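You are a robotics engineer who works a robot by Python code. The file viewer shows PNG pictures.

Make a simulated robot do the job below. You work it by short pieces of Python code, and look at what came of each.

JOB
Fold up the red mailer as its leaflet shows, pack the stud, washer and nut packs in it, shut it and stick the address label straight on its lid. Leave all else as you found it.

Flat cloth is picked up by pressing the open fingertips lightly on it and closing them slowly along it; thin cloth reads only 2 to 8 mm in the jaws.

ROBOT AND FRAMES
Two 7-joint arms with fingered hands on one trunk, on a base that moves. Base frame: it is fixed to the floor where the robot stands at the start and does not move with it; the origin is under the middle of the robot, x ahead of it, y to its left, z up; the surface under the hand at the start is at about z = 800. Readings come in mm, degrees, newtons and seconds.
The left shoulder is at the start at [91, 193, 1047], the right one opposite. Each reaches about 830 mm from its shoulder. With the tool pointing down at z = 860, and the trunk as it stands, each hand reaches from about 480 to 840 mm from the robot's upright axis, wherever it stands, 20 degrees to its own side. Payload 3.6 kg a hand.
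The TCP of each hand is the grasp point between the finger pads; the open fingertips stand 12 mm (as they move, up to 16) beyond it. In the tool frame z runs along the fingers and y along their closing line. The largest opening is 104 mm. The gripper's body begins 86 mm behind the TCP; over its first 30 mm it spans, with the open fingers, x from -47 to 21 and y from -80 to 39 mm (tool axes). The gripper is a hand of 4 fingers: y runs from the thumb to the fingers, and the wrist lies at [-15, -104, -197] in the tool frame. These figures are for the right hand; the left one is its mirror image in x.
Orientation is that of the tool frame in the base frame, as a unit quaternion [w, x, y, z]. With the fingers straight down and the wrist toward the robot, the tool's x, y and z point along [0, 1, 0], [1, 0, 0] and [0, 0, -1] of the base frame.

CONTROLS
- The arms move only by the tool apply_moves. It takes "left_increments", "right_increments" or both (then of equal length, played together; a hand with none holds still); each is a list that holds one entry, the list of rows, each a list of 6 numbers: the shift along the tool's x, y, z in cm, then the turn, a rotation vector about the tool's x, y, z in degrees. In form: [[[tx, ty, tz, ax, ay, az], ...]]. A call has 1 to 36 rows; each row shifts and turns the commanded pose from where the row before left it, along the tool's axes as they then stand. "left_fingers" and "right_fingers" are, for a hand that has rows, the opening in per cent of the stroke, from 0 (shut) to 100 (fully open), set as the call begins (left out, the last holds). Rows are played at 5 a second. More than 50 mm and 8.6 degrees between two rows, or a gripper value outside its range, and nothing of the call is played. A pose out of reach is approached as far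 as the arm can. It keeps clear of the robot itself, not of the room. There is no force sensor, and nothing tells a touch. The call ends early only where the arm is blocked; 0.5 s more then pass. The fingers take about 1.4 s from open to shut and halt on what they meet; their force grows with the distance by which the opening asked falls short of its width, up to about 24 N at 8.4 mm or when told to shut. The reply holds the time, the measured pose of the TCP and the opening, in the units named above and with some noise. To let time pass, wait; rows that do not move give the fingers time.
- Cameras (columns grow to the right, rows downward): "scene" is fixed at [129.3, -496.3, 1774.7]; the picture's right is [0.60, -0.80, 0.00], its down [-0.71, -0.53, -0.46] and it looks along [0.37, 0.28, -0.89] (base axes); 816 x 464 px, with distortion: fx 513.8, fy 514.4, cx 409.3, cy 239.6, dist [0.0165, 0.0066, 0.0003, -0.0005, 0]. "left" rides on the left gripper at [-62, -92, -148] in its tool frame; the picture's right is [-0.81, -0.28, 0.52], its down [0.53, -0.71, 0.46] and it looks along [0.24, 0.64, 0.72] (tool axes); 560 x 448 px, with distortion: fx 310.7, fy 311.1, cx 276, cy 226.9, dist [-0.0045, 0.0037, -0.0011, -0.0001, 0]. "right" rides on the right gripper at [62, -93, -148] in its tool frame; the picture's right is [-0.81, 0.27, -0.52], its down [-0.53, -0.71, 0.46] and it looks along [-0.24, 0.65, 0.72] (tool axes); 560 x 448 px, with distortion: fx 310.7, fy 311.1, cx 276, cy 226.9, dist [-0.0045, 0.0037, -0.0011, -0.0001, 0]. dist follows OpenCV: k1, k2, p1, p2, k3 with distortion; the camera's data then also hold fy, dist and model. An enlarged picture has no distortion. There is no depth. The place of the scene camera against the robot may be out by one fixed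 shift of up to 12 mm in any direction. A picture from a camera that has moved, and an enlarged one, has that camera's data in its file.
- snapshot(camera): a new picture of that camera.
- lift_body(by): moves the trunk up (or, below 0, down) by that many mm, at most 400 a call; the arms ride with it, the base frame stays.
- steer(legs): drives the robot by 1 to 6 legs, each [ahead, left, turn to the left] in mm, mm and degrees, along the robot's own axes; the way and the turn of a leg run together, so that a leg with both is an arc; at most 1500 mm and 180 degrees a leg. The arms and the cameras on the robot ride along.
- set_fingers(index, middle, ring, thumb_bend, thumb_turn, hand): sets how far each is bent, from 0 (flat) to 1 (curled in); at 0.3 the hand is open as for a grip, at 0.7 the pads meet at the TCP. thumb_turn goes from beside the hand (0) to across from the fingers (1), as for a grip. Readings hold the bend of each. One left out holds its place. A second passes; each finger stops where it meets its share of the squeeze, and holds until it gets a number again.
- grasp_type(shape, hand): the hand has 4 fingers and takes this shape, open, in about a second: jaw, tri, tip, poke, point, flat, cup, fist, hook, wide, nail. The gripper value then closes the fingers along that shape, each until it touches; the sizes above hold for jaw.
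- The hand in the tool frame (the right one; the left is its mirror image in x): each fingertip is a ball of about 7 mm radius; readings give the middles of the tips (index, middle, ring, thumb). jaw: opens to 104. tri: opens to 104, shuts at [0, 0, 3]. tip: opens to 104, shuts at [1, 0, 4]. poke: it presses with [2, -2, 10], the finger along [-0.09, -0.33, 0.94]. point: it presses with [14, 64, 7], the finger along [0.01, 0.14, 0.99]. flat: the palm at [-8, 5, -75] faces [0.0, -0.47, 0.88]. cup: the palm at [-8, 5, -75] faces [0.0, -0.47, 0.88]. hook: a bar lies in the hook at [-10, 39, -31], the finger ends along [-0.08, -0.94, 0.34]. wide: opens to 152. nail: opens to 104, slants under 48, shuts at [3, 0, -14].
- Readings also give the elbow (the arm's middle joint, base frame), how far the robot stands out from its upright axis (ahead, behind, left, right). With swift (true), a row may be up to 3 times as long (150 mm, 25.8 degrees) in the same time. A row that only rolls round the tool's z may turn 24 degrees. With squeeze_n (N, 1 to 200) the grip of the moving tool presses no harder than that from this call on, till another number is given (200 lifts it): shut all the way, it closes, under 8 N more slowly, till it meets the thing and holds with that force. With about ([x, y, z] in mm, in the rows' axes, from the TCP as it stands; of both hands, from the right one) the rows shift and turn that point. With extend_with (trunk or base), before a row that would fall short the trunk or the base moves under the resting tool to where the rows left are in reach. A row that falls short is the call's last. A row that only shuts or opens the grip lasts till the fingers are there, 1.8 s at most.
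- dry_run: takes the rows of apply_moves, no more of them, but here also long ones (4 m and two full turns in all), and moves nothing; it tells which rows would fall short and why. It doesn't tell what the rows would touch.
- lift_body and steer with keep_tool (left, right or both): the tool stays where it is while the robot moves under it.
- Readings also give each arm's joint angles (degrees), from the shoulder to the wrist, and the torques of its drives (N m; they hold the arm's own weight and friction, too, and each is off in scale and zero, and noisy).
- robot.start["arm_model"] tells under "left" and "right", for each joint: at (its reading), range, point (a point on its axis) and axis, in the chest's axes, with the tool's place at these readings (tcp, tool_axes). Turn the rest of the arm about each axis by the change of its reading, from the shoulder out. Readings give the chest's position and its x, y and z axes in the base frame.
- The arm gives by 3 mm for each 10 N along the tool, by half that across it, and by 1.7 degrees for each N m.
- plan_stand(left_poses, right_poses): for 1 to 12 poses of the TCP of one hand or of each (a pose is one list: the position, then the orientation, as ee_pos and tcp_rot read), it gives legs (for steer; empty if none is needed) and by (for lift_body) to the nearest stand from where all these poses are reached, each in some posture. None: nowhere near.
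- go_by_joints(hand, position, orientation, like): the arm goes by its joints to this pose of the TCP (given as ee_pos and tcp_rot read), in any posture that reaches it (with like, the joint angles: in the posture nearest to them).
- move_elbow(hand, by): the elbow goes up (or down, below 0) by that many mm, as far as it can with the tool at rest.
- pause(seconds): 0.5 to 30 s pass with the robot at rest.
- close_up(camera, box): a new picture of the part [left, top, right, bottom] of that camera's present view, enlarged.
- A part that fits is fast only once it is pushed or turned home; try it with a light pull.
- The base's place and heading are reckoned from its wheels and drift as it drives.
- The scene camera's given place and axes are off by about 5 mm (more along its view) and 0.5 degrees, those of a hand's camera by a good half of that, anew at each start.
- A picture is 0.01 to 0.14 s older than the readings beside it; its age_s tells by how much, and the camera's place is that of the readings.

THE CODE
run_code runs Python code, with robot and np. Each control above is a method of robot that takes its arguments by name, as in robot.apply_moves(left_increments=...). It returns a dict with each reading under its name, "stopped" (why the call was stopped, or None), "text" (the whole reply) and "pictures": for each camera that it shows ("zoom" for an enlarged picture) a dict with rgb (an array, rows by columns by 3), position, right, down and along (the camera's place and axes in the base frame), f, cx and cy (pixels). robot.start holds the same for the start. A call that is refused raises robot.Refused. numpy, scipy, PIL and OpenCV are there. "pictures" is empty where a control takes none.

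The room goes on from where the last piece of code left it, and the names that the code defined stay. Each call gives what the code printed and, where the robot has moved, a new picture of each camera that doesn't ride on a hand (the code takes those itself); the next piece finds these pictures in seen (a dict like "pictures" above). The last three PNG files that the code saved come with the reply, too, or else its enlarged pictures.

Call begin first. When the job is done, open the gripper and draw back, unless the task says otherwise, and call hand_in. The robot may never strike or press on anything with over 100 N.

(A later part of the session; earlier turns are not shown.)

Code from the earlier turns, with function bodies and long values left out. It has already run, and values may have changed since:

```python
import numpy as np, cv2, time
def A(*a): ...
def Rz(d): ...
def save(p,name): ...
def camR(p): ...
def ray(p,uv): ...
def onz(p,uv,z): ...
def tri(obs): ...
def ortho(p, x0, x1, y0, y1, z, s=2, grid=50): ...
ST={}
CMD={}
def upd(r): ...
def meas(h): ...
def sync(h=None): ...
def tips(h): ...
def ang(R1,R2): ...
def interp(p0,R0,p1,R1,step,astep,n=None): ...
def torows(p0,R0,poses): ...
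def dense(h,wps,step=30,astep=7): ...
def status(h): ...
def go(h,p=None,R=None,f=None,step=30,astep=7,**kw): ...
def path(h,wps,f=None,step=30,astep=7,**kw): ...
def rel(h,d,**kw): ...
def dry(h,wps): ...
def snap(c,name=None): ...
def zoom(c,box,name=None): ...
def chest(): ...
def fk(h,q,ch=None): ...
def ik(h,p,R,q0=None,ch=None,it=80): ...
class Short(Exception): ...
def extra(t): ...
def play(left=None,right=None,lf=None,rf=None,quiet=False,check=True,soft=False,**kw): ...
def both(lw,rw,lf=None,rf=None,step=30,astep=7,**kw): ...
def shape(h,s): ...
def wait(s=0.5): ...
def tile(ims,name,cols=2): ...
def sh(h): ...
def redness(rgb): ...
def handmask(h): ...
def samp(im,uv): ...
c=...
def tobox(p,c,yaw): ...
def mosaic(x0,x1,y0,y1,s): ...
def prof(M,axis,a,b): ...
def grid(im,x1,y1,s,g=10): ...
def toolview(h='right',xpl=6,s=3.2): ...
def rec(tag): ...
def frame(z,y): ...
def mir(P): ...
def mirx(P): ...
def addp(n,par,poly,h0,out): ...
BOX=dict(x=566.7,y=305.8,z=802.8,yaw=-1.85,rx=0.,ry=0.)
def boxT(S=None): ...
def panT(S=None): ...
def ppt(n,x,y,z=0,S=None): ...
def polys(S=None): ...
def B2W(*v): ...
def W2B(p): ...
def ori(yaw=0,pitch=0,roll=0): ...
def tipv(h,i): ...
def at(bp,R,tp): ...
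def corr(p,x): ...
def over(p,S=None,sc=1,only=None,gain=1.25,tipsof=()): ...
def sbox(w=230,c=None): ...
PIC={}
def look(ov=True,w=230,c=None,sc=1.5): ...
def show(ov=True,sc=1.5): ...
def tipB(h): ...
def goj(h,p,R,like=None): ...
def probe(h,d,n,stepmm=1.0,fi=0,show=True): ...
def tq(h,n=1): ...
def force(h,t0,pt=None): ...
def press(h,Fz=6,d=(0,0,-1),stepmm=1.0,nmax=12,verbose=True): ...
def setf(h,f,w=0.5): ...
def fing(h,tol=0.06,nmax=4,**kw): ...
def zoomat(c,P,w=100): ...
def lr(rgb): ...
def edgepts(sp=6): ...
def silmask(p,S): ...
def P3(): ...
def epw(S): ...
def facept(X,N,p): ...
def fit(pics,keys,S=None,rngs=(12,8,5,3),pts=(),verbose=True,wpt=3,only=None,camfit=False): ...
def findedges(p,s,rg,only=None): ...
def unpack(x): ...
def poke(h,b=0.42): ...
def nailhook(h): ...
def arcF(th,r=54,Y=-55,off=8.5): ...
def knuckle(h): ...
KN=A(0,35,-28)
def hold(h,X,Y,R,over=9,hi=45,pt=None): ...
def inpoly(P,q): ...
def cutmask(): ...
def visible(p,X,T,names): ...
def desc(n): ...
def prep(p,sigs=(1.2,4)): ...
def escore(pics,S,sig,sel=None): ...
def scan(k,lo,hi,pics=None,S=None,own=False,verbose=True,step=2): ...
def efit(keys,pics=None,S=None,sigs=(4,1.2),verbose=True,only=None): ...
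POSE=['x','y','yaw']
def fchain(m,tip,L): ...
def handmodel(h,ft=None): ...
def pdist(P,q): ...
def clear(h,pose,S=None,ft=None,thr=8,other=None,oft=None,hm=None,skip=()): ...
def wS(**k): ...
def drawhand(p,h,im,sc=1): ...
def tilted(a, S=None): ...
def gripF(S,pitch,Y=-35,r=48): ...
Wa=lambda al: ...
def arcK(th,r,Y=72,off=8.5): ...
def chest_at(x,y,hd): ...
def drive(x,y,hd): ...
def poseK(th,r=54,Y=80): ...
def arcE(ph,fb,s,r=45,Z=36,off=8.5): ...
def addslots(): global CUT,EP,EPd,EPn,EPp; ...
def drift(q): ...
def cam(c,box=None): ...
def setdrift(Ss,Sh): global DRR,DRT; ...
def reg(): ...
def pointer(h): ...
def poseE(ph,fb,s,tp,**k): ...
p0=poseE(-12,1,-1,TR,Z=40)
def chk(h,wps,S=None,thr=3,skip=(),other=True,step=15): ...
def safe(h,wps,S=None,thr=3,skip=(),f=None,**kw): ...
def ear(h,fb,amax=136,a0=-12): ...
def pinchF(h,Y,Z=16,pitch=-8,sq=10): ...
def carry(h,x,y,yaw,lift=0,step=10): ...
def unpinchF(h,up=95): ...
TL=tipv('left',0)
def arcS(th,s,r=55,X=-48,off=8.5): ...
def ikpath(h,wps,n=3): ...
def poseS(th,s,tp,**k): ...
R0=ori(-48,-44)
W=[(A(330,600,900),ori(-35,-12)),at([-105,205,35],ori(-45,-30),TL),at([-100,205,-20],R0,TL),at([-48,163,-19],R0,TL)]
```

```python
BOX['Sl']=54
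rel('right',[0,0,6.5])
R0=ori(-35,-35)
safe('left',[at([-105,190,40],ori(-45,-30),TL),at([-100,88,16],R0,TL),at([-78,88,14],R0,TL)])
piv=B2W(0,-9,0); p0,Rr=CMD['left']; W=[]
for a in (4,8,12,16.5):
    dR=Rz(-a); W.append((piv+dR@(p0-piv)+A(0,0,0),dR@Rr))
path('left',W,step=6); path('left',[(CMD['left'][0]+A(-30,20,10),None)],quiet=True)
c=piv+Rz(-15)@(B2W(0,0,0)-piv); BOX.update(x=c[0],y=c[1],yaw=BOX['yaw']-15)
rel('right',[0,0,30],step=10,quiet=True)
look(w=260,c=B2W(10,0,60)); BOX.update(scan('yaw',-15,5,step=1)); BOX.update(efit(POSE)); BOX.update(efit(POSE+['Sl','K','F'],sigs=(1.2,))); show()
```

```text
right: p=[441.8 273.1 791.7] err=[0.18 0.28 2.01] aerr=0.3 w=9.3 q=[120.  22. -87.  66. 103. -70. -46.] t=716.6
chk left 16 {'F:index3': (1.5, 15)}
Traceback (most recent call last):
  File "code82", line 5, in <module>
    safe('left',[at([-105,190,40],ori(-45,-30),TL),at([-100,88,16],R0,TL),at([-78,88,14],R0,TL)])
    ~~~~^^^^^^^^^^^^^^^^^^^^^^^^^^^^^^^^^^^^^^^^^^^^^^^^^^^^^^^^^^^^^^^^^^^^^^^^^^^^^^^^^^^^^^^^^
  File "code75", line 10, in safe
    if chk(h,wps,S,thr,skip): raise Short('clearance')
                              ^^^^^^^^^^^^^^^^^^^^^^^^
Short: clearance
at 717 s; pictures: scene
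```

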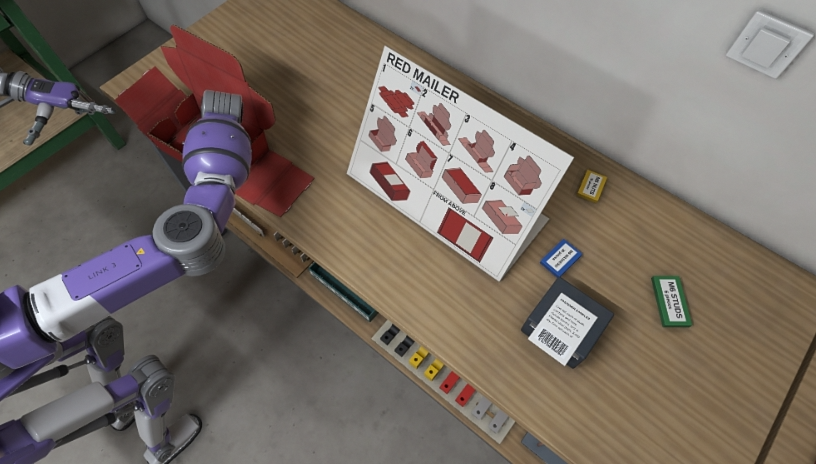

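```python
safe('left',[at([-105,190,40],ori(-45,-30),TL),at([-100,88,16],R0,TL),at([-78,88,14],R0,TL)],thr=1)
piv=B2W(0,-9,0); p0,Rr=CMD['left']; W=[]
for a in (4,8,12,16.5):
    dR=Rz(-a); W.append((piv+dR@(p0-piv)+A(0,0,0),dR@Rr))
path('left',W,step=6); path('left',[(CMD['left'][0]+A(-30,20,10),None)],quiet=True)
c=piv+Rz(-15)@(B2W(0,0,0)-piv); BOX.update(x=c[0],y=c[1],yaw=BOX['yaw']-15)
rel('right',[0,0,30],step=10,quiet=True)
look(w=260,c=B2W(10,0,60)); BOX.update(scan('yaw',-15,5,step=1)); BOX.update(efit(POSE)); BOX.update(efit(POSE+['Sl','K','F'],sigs=(1.2,))); show()
```

```text
left: p=[307.5 443.7 745. ] err=[1.16 1.51 0.56] aerr=0.2 w=167.8 q=[ 20.  19.  -1. 132.  40. -45. -20.] t=718.8
left: p=[347.6 477.  745.7] err=[-1.2   0.85  1.26] aerr=0.3 w=167.0 q=[ 33.  37.  -4. 114.  80. -43. -43.] t=721.5
scan yaw 1.2 score 95 median 122
efit {'x': 454.5, 'y': 320.9, 'yaw': -2.5} score 216
efit {'x': 455.1, 'y': 320.7, 'yaw': -2.6, 'Sl': 49.7, 'K': 86.0, 'F': 90.3} score 250
at 723 s; pictures: scene, a.png, b.png
```

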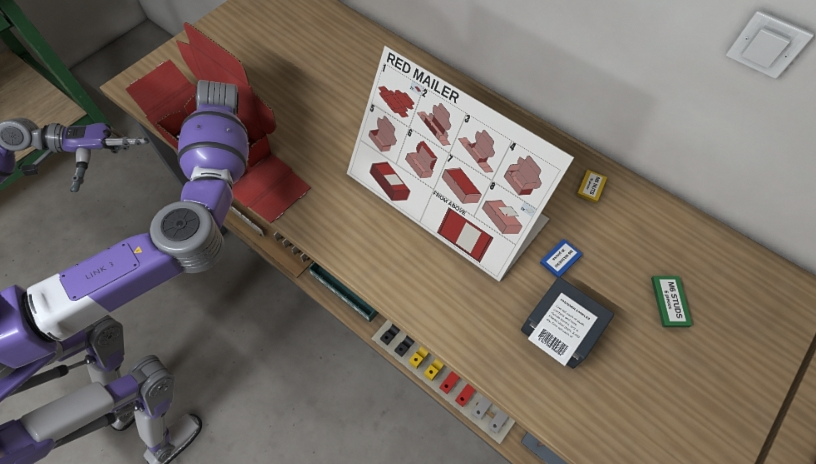

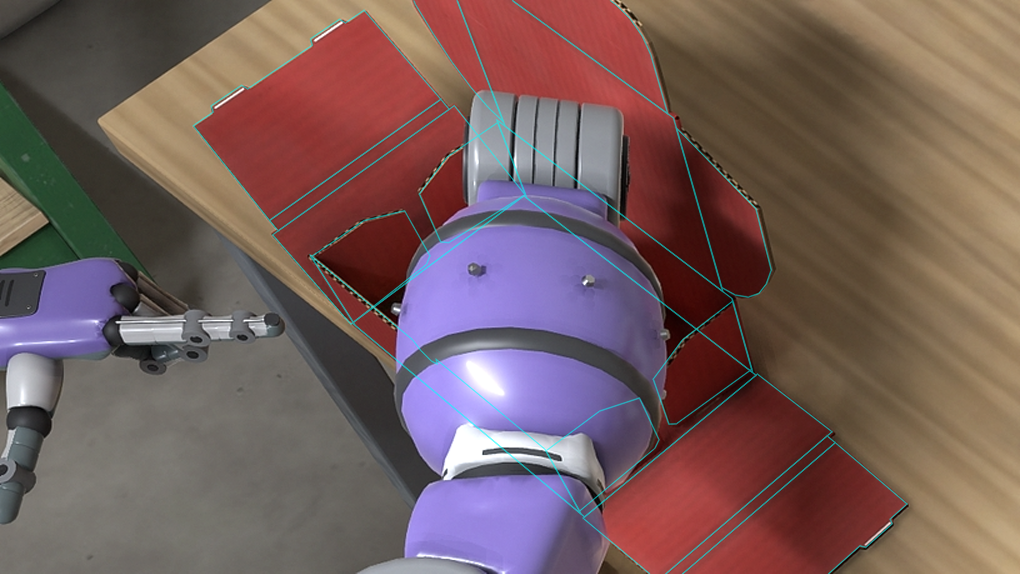

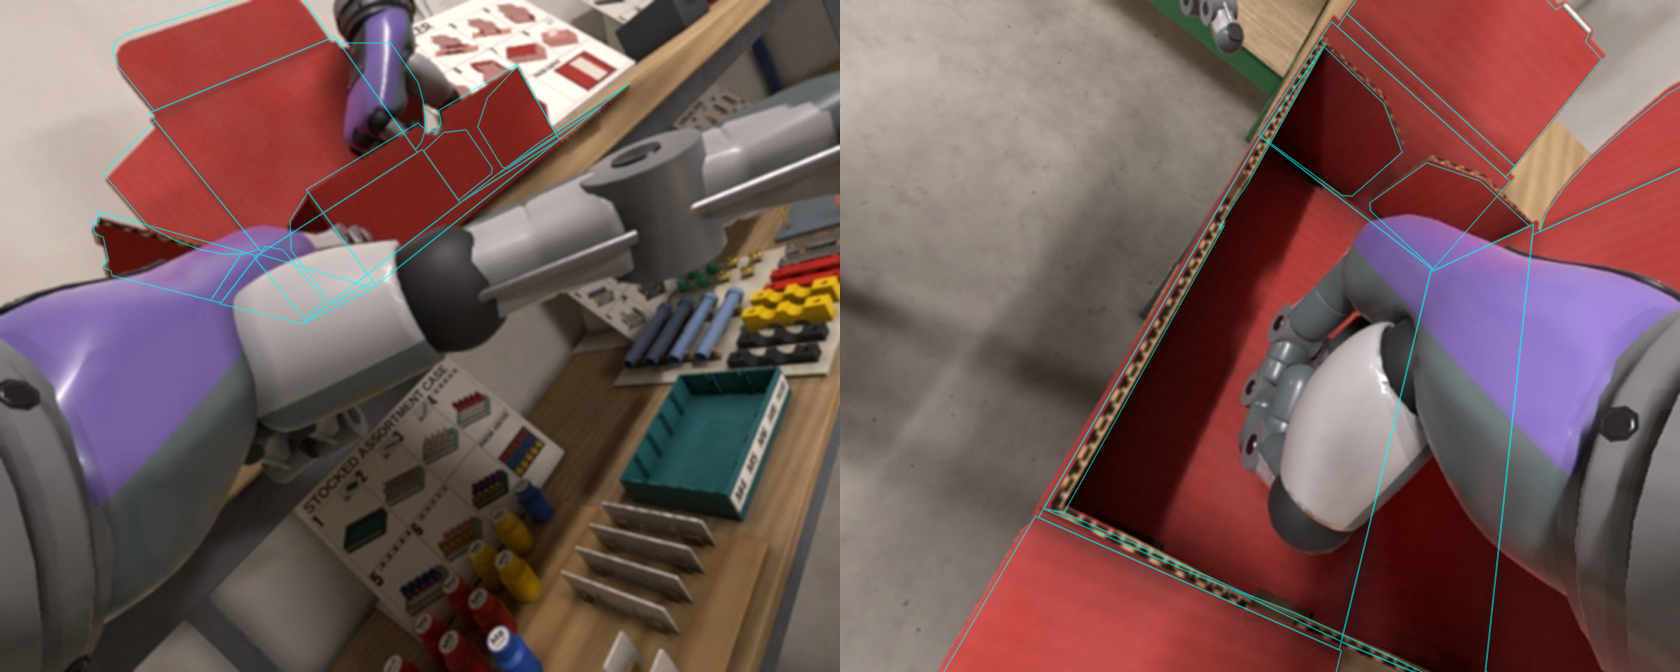

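```python
safe('right',[(CMD['right'][0]+A(0,0,85),None),(B2W(-40,-190,150),ori(20,10))])
path('left',[(A(330,560,860),ori(-40,-20)),(A(400,560,960),ori(-50,5))]); print(ST['left_elbow'])
shape('right','jaw'); wait(1); pointer('right'); TR=tipv('right',0)
R0=ori(15,28)
safe('right',[at([78,-205,80],R0,TR),at([78,-205,9],R0,TR)],thr=1)
press('right',1.5,verbose=False); print(tipB('right')[0])
rel('right',[0,0,0.7],quiet=True); rel('right',Rz(BOX['yaw']-3)@A(-42,0,0),step=6); rel('right',[5,0,60],quiet=True); rel('right',[-30,-40,30],quiet=True)
BOX.update(x=445,y=323,yaw=-8.5)
look(w=260,c=B2W(10,0,60)); BOX.update(scan('yaw',-15,5,step=1)); BOX.update(efit(POSE)); BOX.update(efit(POSE+['Sl','K','F'],sigs=(1.2,))); show()
```

```text
right: p=[406.1 132.4 953.8] err=[-0.34 -0.38  1.2 ] aerr=0.5 w=8.8 q=[144.  50. -93.  98.  89. -76.  31.] t=726.9
left: p=[400.3 561.  962.1] err=[0.3 1.  2.1] aerr=0.2 w=167.8 q=[ 104.   44.  -31.   89.   82. -102.  -19.] t=729.4
[148.8, 718.0, 984.2]
right [[11.2, 92.8, -20.8], [-10.6, -8.7, -55.7], [-25.8, -11.4, -60.6], [107.1, -46.1, -90.1]]
right: p=[436.8  81.9 835.8] err=[ 0.35  0.1  -1.  ] aerr=0.2 w=168.1 q=[130.  41. -96.  72.  92. -80.  19.] t=743.5
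[  76.2  -205.06    2.73]
right: p=[394.7  86.3 830.2] err=[ 0.05  0.38 -2.3 ] aerr=0.4 w=168.3 q=[132.  48. -98.  87.  90. -79.  27.] t=748.5
scan yaw -9.0 score 146 median 81
efit {'x': 446.4, 'y': 326.2, 'yaw': -9.0} score 195
efit {'x': 446.3, 'y': 326.0, 'yaw': -8.9, 'Sl': 49.0, 'K': 86.2, 'F': 91.2} score 203
at 750 s; pictures: scene, a.png, b.png
```

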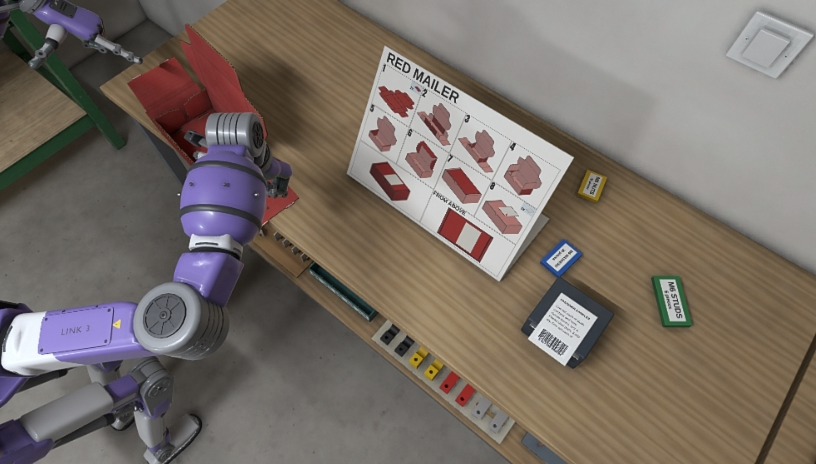

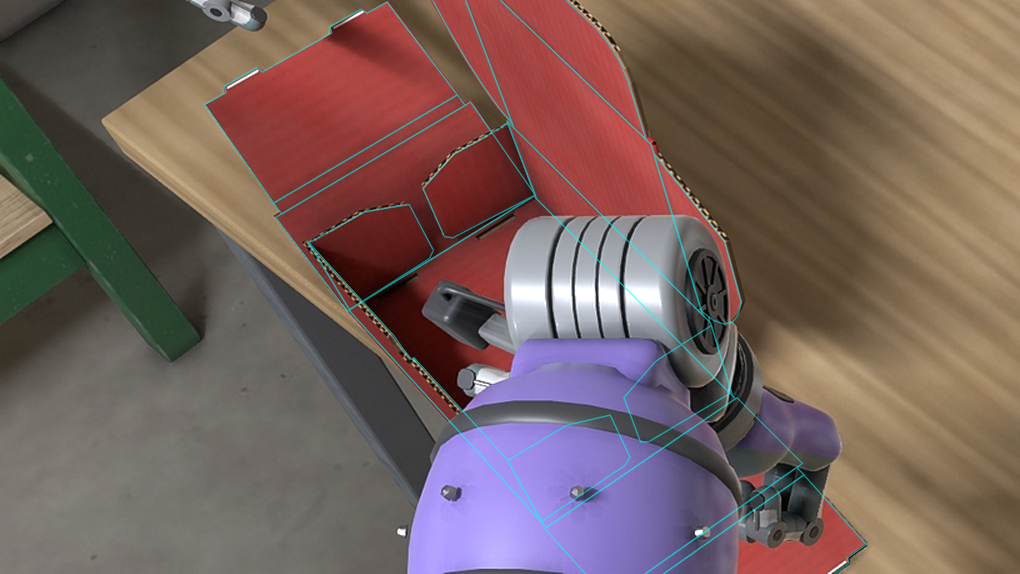

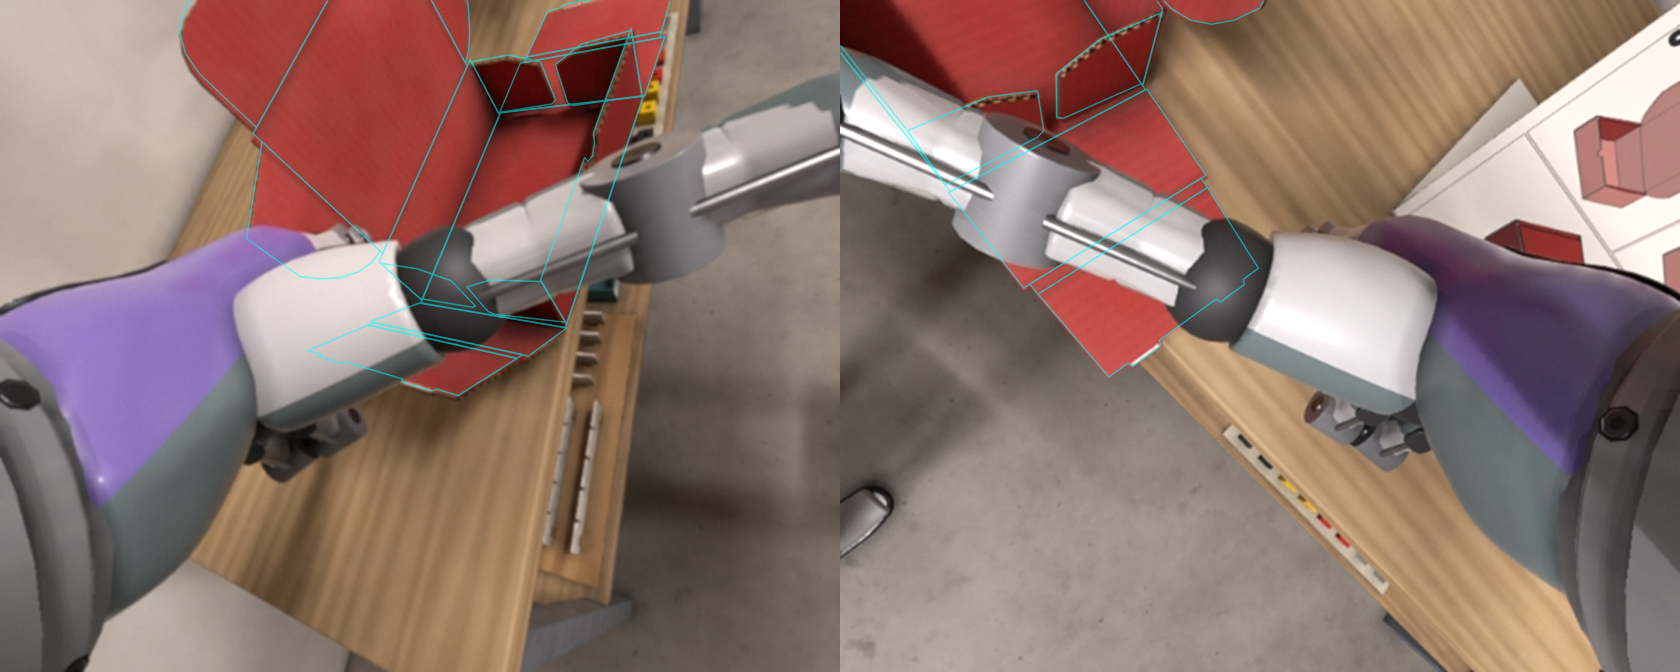

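```python
BOX['F']=90
fing('left',thumb_turn=1,thumb_bend=0.4); shape('left','jaw'); wait(1); knuckle('left')
R0=ori(48,-44)
W=[(A(330,40,900),ori(40,-12)),at([-105,-205,35],ori(45,-30),TR),at([-100,-205,-20],R0,TR),at([-49,-163,-19],R0,TR)]
chk('right',W,thr=2); dry('right',W+[poseS(45,-1,TR),poseS(92,-1,TR,X=-29)])
PH=at([0,0,8.7],ori(-80,15),KN); print(clear('left',PH,skip=['B','table'],thr=12))
safe('right',W[:2])
safe('left',[at([0,0,135],ori(-80,15),KN)])
hold('left',0,0,ori(-80,15),over=8,hi=110)
path('right',W[2:3]); path('right',W[3:],step=12); print(tipB('right')[0],ST['right_elbow'])
path('right',[poseS(t,-1,TR) for t in range(-5,46,5)],step=9)
BOX['Sr']=45; look(w=260,c=B2W(10,0,60)); BOX.update(scan('Sr',20,70)); BOX.update(efit(POSE)); show()
```

```text
left [[-4.6, -14.0, -15.3], [10.4, -6.8, -58.0], [25.0, -10.1, -62.6], [-6.1, -4.0, -41.1]] [0.81, 1.0, 1.0, 1.0, 1.0]
chk right 29 {'Pr:index2': (0.5, 28), 'Ir:index1': (1.7, 28), 'Ir:index2': (-0.1, 28)}
right hand would fall short: row 2, 5, 6 (row 2: joint 3 at its end (1 is at the shoulder); short by 6.0 mm and 1.0 degrees; another posture of the arm reaches the last pose; with extend_with the robot looks for a place from which the rows are in reach)
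right fingertips at the last pose, as now bent (base frame): [[400.0, 218.0, 858.0], [358.0, 118.0, 843.0], [368.0, 106.0, 846.0], [233.0, 141.0, 852.0]]
{}
right: p=[260.   90.5 771.9] err=[-0.75  0.91 -1.29] aerr=0.4 w=168.5 q=[ 141.   97. -143.  132.  -47.   -6.  111.] t=769.1
left: p=[445.7 367.6 918.8] err=[ 0.11  0.56 -0.81] aerr=0.2 w=10.3 q=[ 116.   12.  -50.   59.   78. -102.  -47.] t=770.9
hold left [-1.8  1.2 10.4] [ 0.02 -0.59  6.22]
right: p=[279.8  97.8 701.1] err=[-2.3   0.4  -2.07] aerr=0.4 w=168.5 q=[  92.   79. -113.  111. -109.  -39.  168.] t=776.2
right: p=[337.  131.3 703.5] err=[-2.01  0.35 -0.67] aerr=0.3 w=168.5 q=[  93.   70. -108.  107. -101.  -34.  165.] t=777.7
[ -50.76 -163.14  -19.36] [31.3, -158.1, 973.1]
Traceback (most recent call last):
  File "code85", line 12, in <module>
    path('right',[poseS(t,-1,TR) for t in range(-5,46,5)],step=9)
    ~~~~^^^^^^^^^^^^^^^^^^^^^^^^^^^^^^^^^^^^^^^^^^^^^^^^^^^^^^^^^
Short: DRY: right hand would fall short: row 9, 11 (row 9: joint 3, 7 at its end (1 is at the shoulder); short by 5.0 mm and 1.0 degrees; another posture of the arm reaches the last pose; with extend_with the robot looks for a place from which the rows are in reach)
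right fingertips at the last pose, as now bent (base frame): [[375.0, 183.0, 835.0], [321.0, 93.0, 804.0], [329.0, 79.0, 806.0], [200.0, 134.0, 805.0]]
at 778 s; pictures: scene
```

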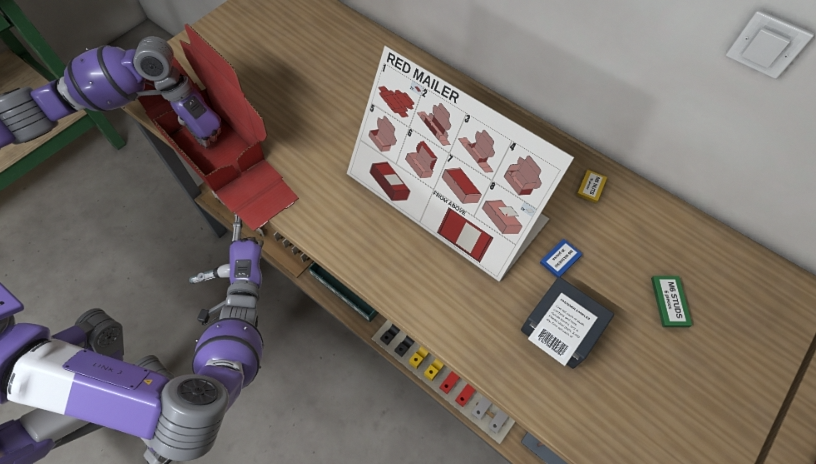

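```python
def nullscan(h,sgn,n=14,dq=10):
    q=A(ST[h+'_joint angles']); p,R,_,_=fk(h,q); prev=None
    for i in range(n):
        pp,RR,pts,axs=fk(h,q); J=np.r_[np.cross(axs,pp-pts).T/200,axs.T]; v=np.linalg.svd(J)[2][-1]
        if prev is None: v*=np.sign(fk(h,q+v)[2][3][2]-pts[3][2])*sgn
        elif v@prev<0: v=-v
        prev=v; q,e,ea=ik(h,p,R,q0=q+v*dq*2); print(q.round(),round(e),fk(h,q)[2][3].round())
nullscan('right',-1)
```

```text
[  81.   71.  -94.  107. -105.  -29.  167.] 0 [  16. -159.  959.]
[  69.   71.  -79.  107. -111.  -25.  170.] 0 [   2. -158.  945.]
[  63.   70.  -71.  107. -114.  -23.  172.] 0 [  -7. -157.  937.]
[  63.   70.  -71.  107. -114.  -23.  172.] 0 [  -6. -157.  937.]
[  63.   70.  -71.  107. -114.  -23.  172.] 0 [  -7. -157.  937.]
[  63.   70.  -71.  107. -114.  -23.  172.] 0 [  -6. -157.  937.]
[  63.   70.  -71.  107. -114.  -23.  172.] 0 [  -7. -157.  937.]
[  63.   70.  -71.  107. -114.  -23.  172.] 0 [  -6. -157.  937.]
[  63.   70.  -71.  107. -114.  -23.  172.] 0 [  -7. -157.  937.]
[  63.   70.  -71.  107. -114.  -23.  172.] 0 [  -6. -157.  937.]
[  63.   70.  -71.  107. -114.  -23.  172.] 0 [  -7. -157.  937.]
[  63.   70.  -71.  107. -114.  -23.  172.] 0 [  -6. -157.  937.]
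[  63.   70.  -71.  107. -114.  -23.  172.] 0 [  -7. -157.  937.]
[  63.   70.  -71.  107. -114.  -23.  172.] 0 [  -6. -157.  937.]
at 778 s; pictures: none, as the robot has not moved
```

```python
def okdry(h,P):
    out=[]
    P=P if len(P)<=36 else [P[int(i)] for i in np.linspace(0,len(P)-1,36)]
    t=robot.dry_run(**{h+'_increments':[torows(*CMD[h],P)]})['text']
    return t.split('\n')[0][:150]
for yaw1,pit1,ro1 in ((48,-44,0),(60,-44,0),(48,-44,-25),(48,-44,25),(60,-35,25),(60,-35,-25),(70,-40,30)):
    P=[at(arcS(t,-1,X=-49+max(0,t-45)*0.4),ori(np.interp(t,[0,90],[48,yaw1]),np.interp(t,[0,90],[-44,pit1]),np.interp(t,[0,90],[0,ro1])),TR) for t in range(-5,96,5)]
    print(yaw1,pit1,ro1,okdry('right',P))
```

```text
48 -44 0 every row is in reach
60 -44 0 right hand would fall short: row 13, 16, 19 (row 13: joint 3, 7 at its end (1 is at the shoulder); short by 5.0 mm and 1.0 degrees; another posture of
48 -44 -25 every row is in reach
48 -44 25 right hand would fall short: row 11, 16, 18, 19, 20 (row 11: joint 3, 7 at its end (1 is at the shoulder); short by 4.0 mm and 2.0 degrees; another po
60 -35 25 right hand would fall short: row 6, 7, 8, 9, 10, 11, 12, 13, 14, 15, 16, 18, 19, 20 (row 6: joint 3, 7 at its end (1 is at the shoulder); short by 4.0
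60 -35 -25 every row is in reach
70 -40 30 right hand would fall short: row 4, 5, 6, 7, 8, 9, 10, 11, 12, 13, 14, 15, 16, 17, 18, 19, 20 (row 4: joint 7 at its end (1 is at the shoulder); short
at 778 s; pictures: scene
```

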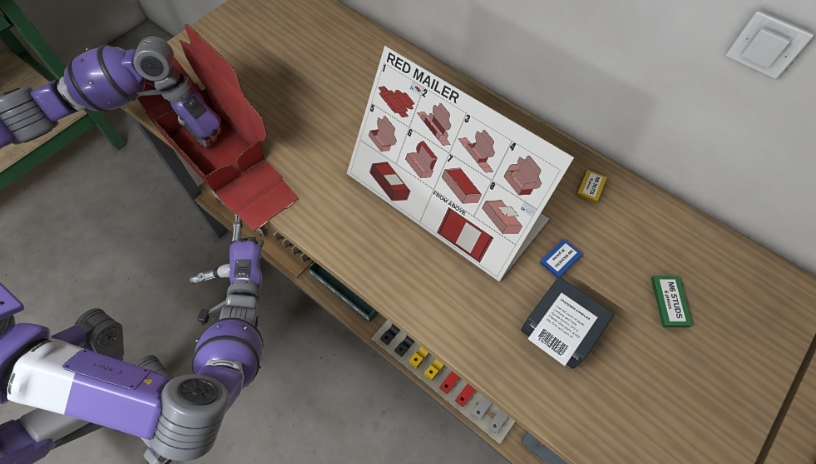

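```python
rel('left',[0,0,-3.5])
pS=lambda t: at(arcS(t,-1,X=-49+max(0,t-45)*0.3),ori(48,np.interp(t,[0,90],[-44,-42]),np.interp(t,[0,90],[0,-6])),TR)
for t in (0,45,90): print(clear('right',pS(t),wS(Sr=t),thr=5))
path('right',[pS(t) for t in list(range(-5,91,5))+[93]],step=9)
BOX['Sr']=90; look(w=260,c=B2W(10,0,60)); BOX.update(efit(POSE+['Sr'])); tile([over(PIC['s']),over(PIC['l'])],'c.png')
path('right',[pS(t) for t in (80,70,60,50,40,35)]+[at([-95,-200,35],ori(45,-36,-5),TR)],step=12)
BOX['Sr']=52; look(w=260,c=B2W(10,0,60)); BOX.update(scan('Sr',30,80)); BOX.update(efit(POSE+['K','F'],sigs=(1.2,)));show()
```

```text
left: p=[446.  365.4 791.2] err=[ 0.41 -1.64  9.39] aerr=0.5 w=8.7 q=[104.  14. -54.  61.  74. -90. -51.] t=778.2
{'Sr:index2': -8.0, 'Sr:index3': -7.0, 'Pr:index2': -9.3, 'Pr:index3': -7.3, 'Ir:index1': 0.1, 'Ir:index2': -8.6, 'Ir:index3': -2.0}
{'Sr:index2': 1.1, 'Sr:index3': 0.1, 'Pr:index2': 0.7, 'Pr:index3': 1.4, 'Ir:index2': 1.6, 'Ir:index3': 2.6}
{'eFr:index3': 3.6, 'Sr:index3': 0.3, 'Pr:index3': 4.4}
right: p=[357.5 172.2 781.2] err=[-2.   -1.69 -0.17] aerr=0.5 w=169.2 q=[ 102.   71. -105.  122.  -57.  -28.  122.] t=782.7
efit {'x': 447.0, 'y': 327.7, 'yaw': -9.1, 'Sr': 90.4} score 221
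right: p=[277.4  97.3 765.6] err=[-0.35 -0.29 -1.48] aerr=0.2 w=168.6 q=[  93.   90. -102.  131.  -70.  -23.  130.] t=785.8
scan Sr 54.0 score 53 median 14
efit {'x': 446.1, 'y': 327.7, 'yaw': -9.1, 'K': 86.0, 'F': 91.2} score 274
at 786 s; pictures: scene, c.png, a.png, b.png
```

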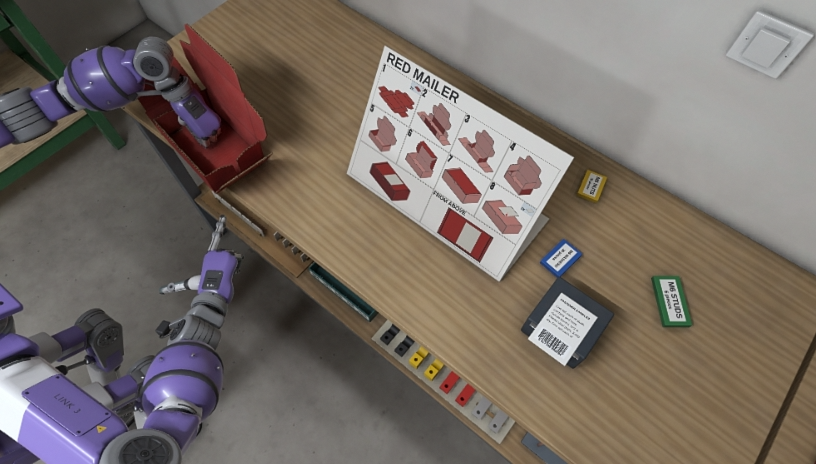

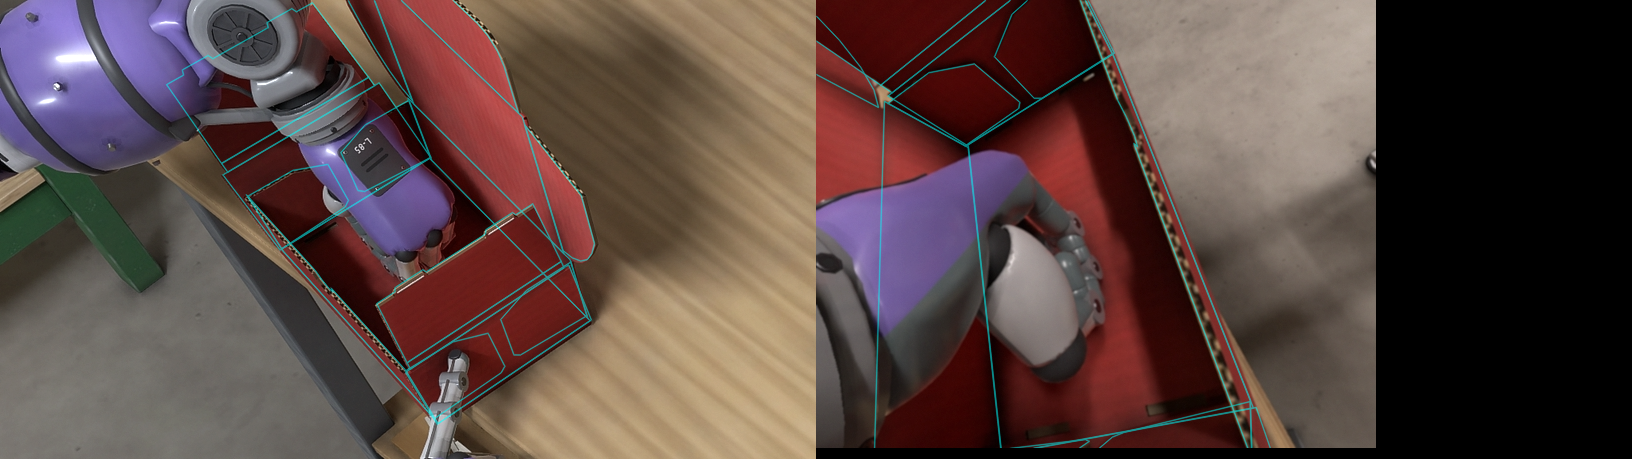

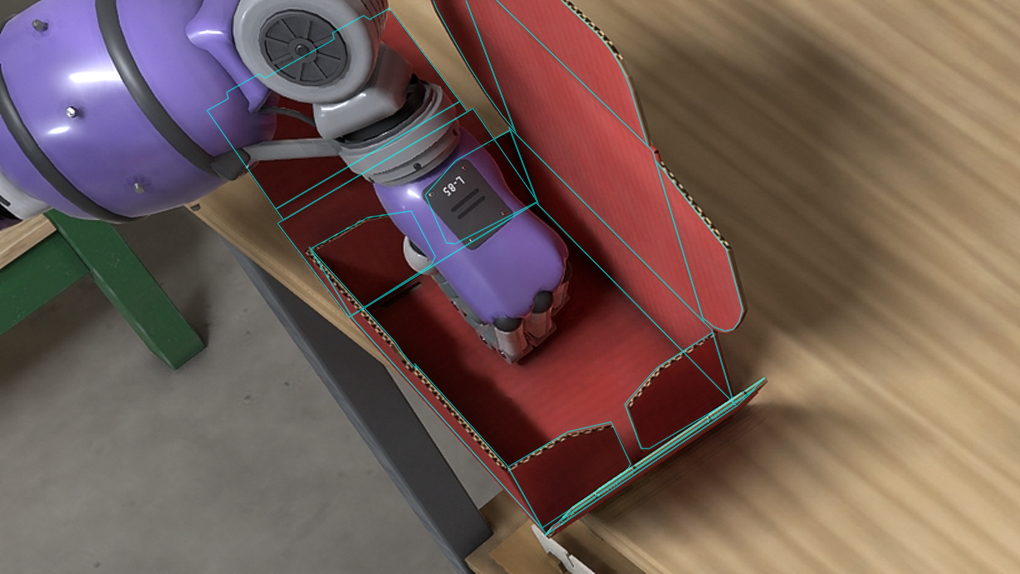

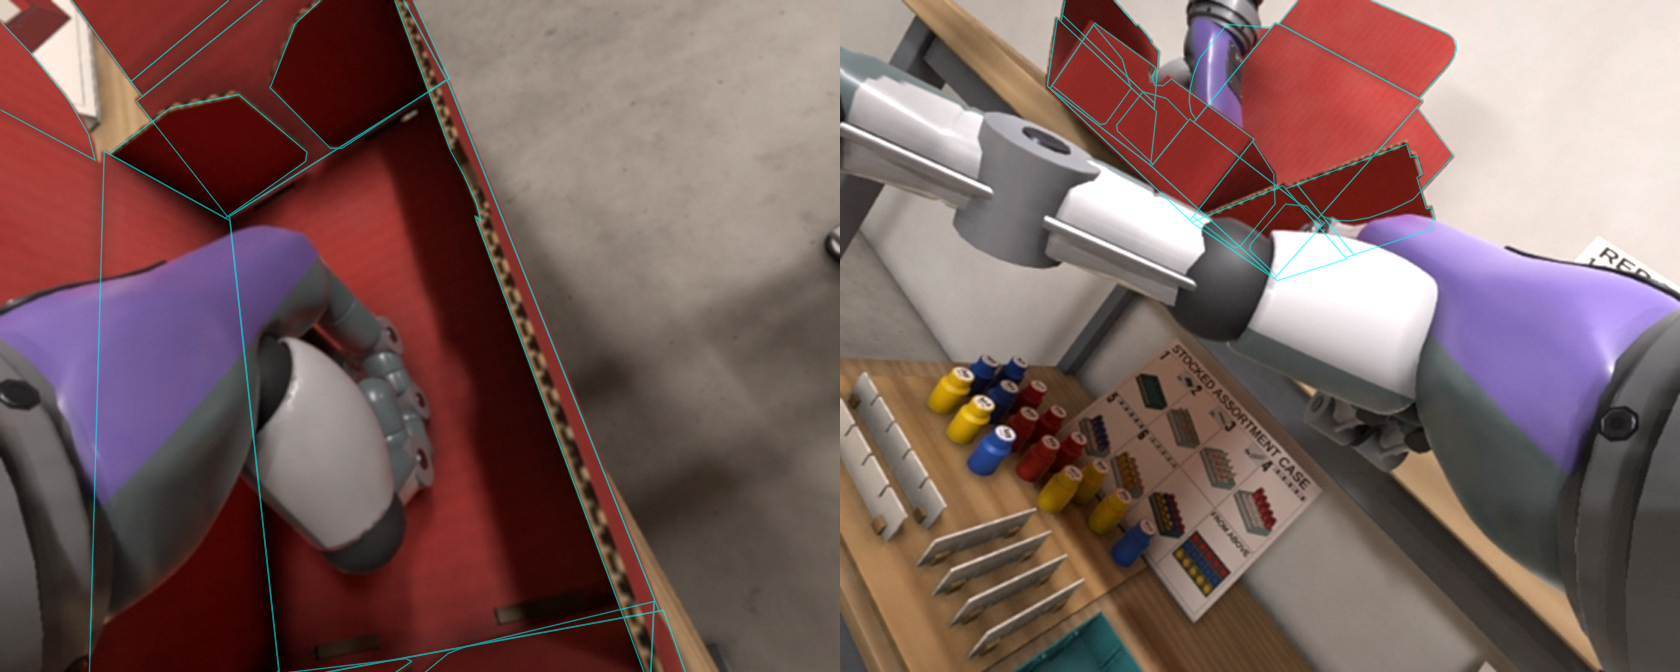

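```python
rel('left',[0,0,25],step=10,quiet=True); safe('left',[(CMD['left'][0]+A(0,0,100),None)],thr=2)
R0=ori(35,-30,-5)
safe('right',[at([-110,-150,35],ori(42,-33,-5),TR),at([-100,-52,15],R0,TR),at([-80,-52,14],R0,TR)],thr=1)
rel('right',Rz(-4)@A(52,0,0),step=8); rel('right',[-30,-10,20],quiet=True)
go('right',[330,60,900],ori(35,-15)); go('right',[390,80,950],ori(35,0))
BOX.update(x=487,y=322,yaw=-2)
look(w=260,c=B2W(10,0,60)); BOX.update(scan('yaw',-10,8,step=1)); BOX.update(efit(POSE)); BOX.update(efit(POSE+['K','F','Sl','Sr'],sigs=(1.2,)));show()
```

```text
left: p=[445.1 367.7 906.7] err=[-0.49  0.66 -0.11] aerr=0.2 w=8.9 q=[ 114.   13.  -50.   60.   77. -101.  -46.] t=788.0
right: p=[300.9 248.2 753.5] err=[-0.18  1.54  0.4 ] aerr=0.2 w=168.6 q=[  96.   54. -103.  136.  -19.  -64.   87.] t=789.9
right: p=[352.2 243.9 753. ] err=[-0.75  0.86 -0.1 ] aerr=0.3 w=168.5 q=[  99.   53. -100.  128.  -14.  -56.   87.] t=791.6
right: p=[329.1  60.  899.1] err=[-0.9  0.  -0.9] aerr=0.4 w=168.5 q=[128.  89. -89. 129.  75. -42.  22.] t=794.6
right: p=[390.   80.4 950.9] err=[0.  0.4 0.9] aerr=0.4 w=168.5 q=[139.  66. -89. 107.  89. -66.  17.] t=795.9
scan yaw 1.5 score 188 median 115
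efit {'x': 485.9, 'y': 323.1, 'yaw': 1.3} score 216
efit {'x': 485.9, 'y': 323.2, 'yaw': 1.4, 'K': 86.2, 'F': 91.4, 'Sl': 50.3, 'Sr': 52.9} score 223
at 796 s; pictures: scene, a.png, b.png
```

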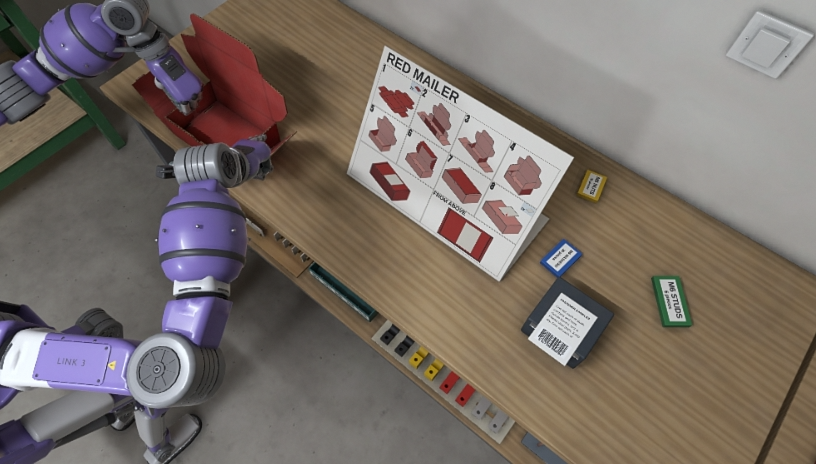

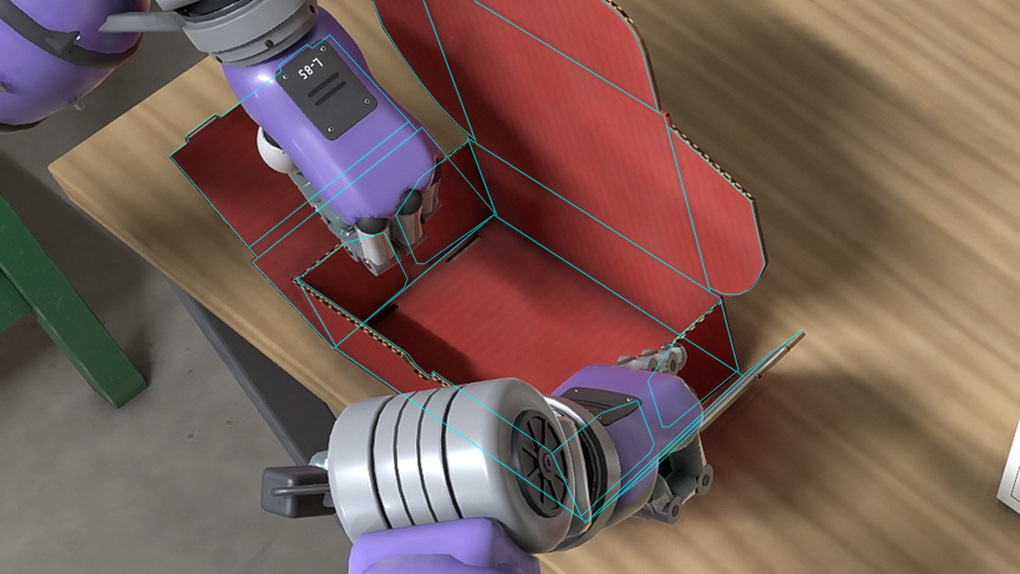

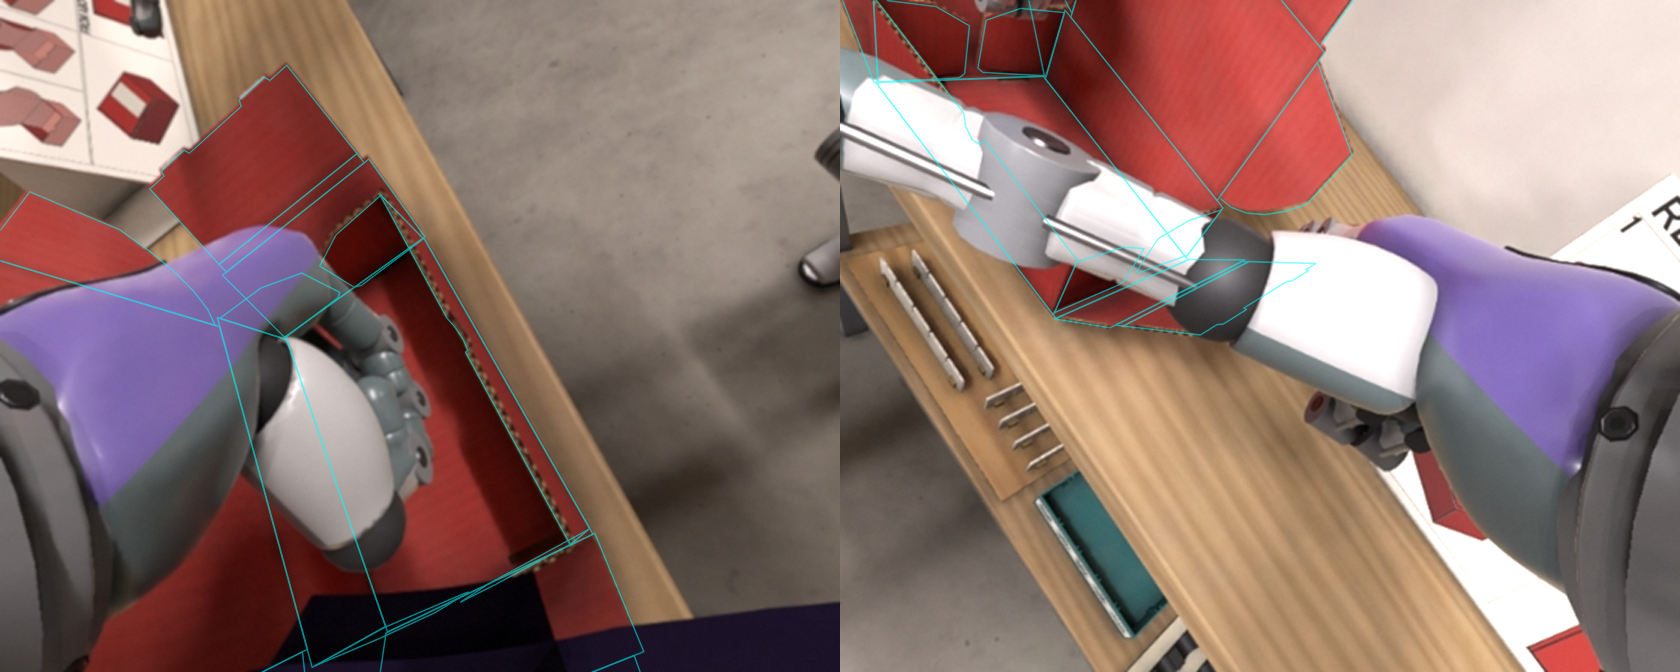

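```python
look(w=300); p=cam('scene'); save(p['rgb'],'c.png')
for h in('left','right'): status(h)
print(BOX)
print({k:v for k,v in ST.items() if not k.startswith(('left_','right_')) and k not in('text','pictures')})
```

```text
left: p=[444.8 367.6 906.2] err=[-0.79  0.56 -0.61] aerr=0.2 w=8.9 q=[ 115.   13.  -50.   60.   77. -102.  -46.] t=795.9
right: p=[390.   80.4 950.9] err=[0.  0.4 0.9] aerr=0.4 w=168.5 q=[139.  66. -89. 107.  89. -66.  17.] t=795.9
{'x': 485.93243131047905, 'y': 323.17156781413314, 'z': 802.6, 'yaw': 1.3604010220063896, 'rx': 0.0, 'ry': 0, 'F': 91.37591976471715, 'K': 86.16893328825944, 'eFl': 87.4618980050554, 'eKl': 88.21252399233528, 'Sl': 50.32582112204636, 'Pl': 0.0, 'Il': 0.0, 'eFr': 90.55527491382163, 'eKr': 91.09660222515284, 'Sr': 52.85807915621387, 'Pr': 0.0, 'Ir': 0.0, 'L': 0.0, 'Dl': 0.0, 'Dr': 0.0, 'T': 0.0}
{'stopped': None, 'clock': 795.9, 'trunk travel left (down, up)': [-275.0, 261.0], 'robot x, y, heading': [-166.8, 316.2, 0.1], 'stands out': [677.0, 288.0, 318.0, 532.0], 'chest position': [-91.4, 318.4, 1058.5], 'chest axes': [[0.8143, 0.0008, -0.5804], [-0.001, 1.0, 0.0], [0.5804, 0.0006, 0.8143]], "left joints allow a turn about the tool's z of": [30.0, -180.0], 'left hand out of reach, approached as far as the arm can': 'row 8 (row 8: the arm is stretched; short by 6.0 mm and 2.0 degrees)', "right joints allow a turn about the tool's z of": [180.0, -130.0], 'right hand out of reach, approached as far as the arm can': 'row 1'}
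at 796 s; pictures: a.png, b.png, c.png
```

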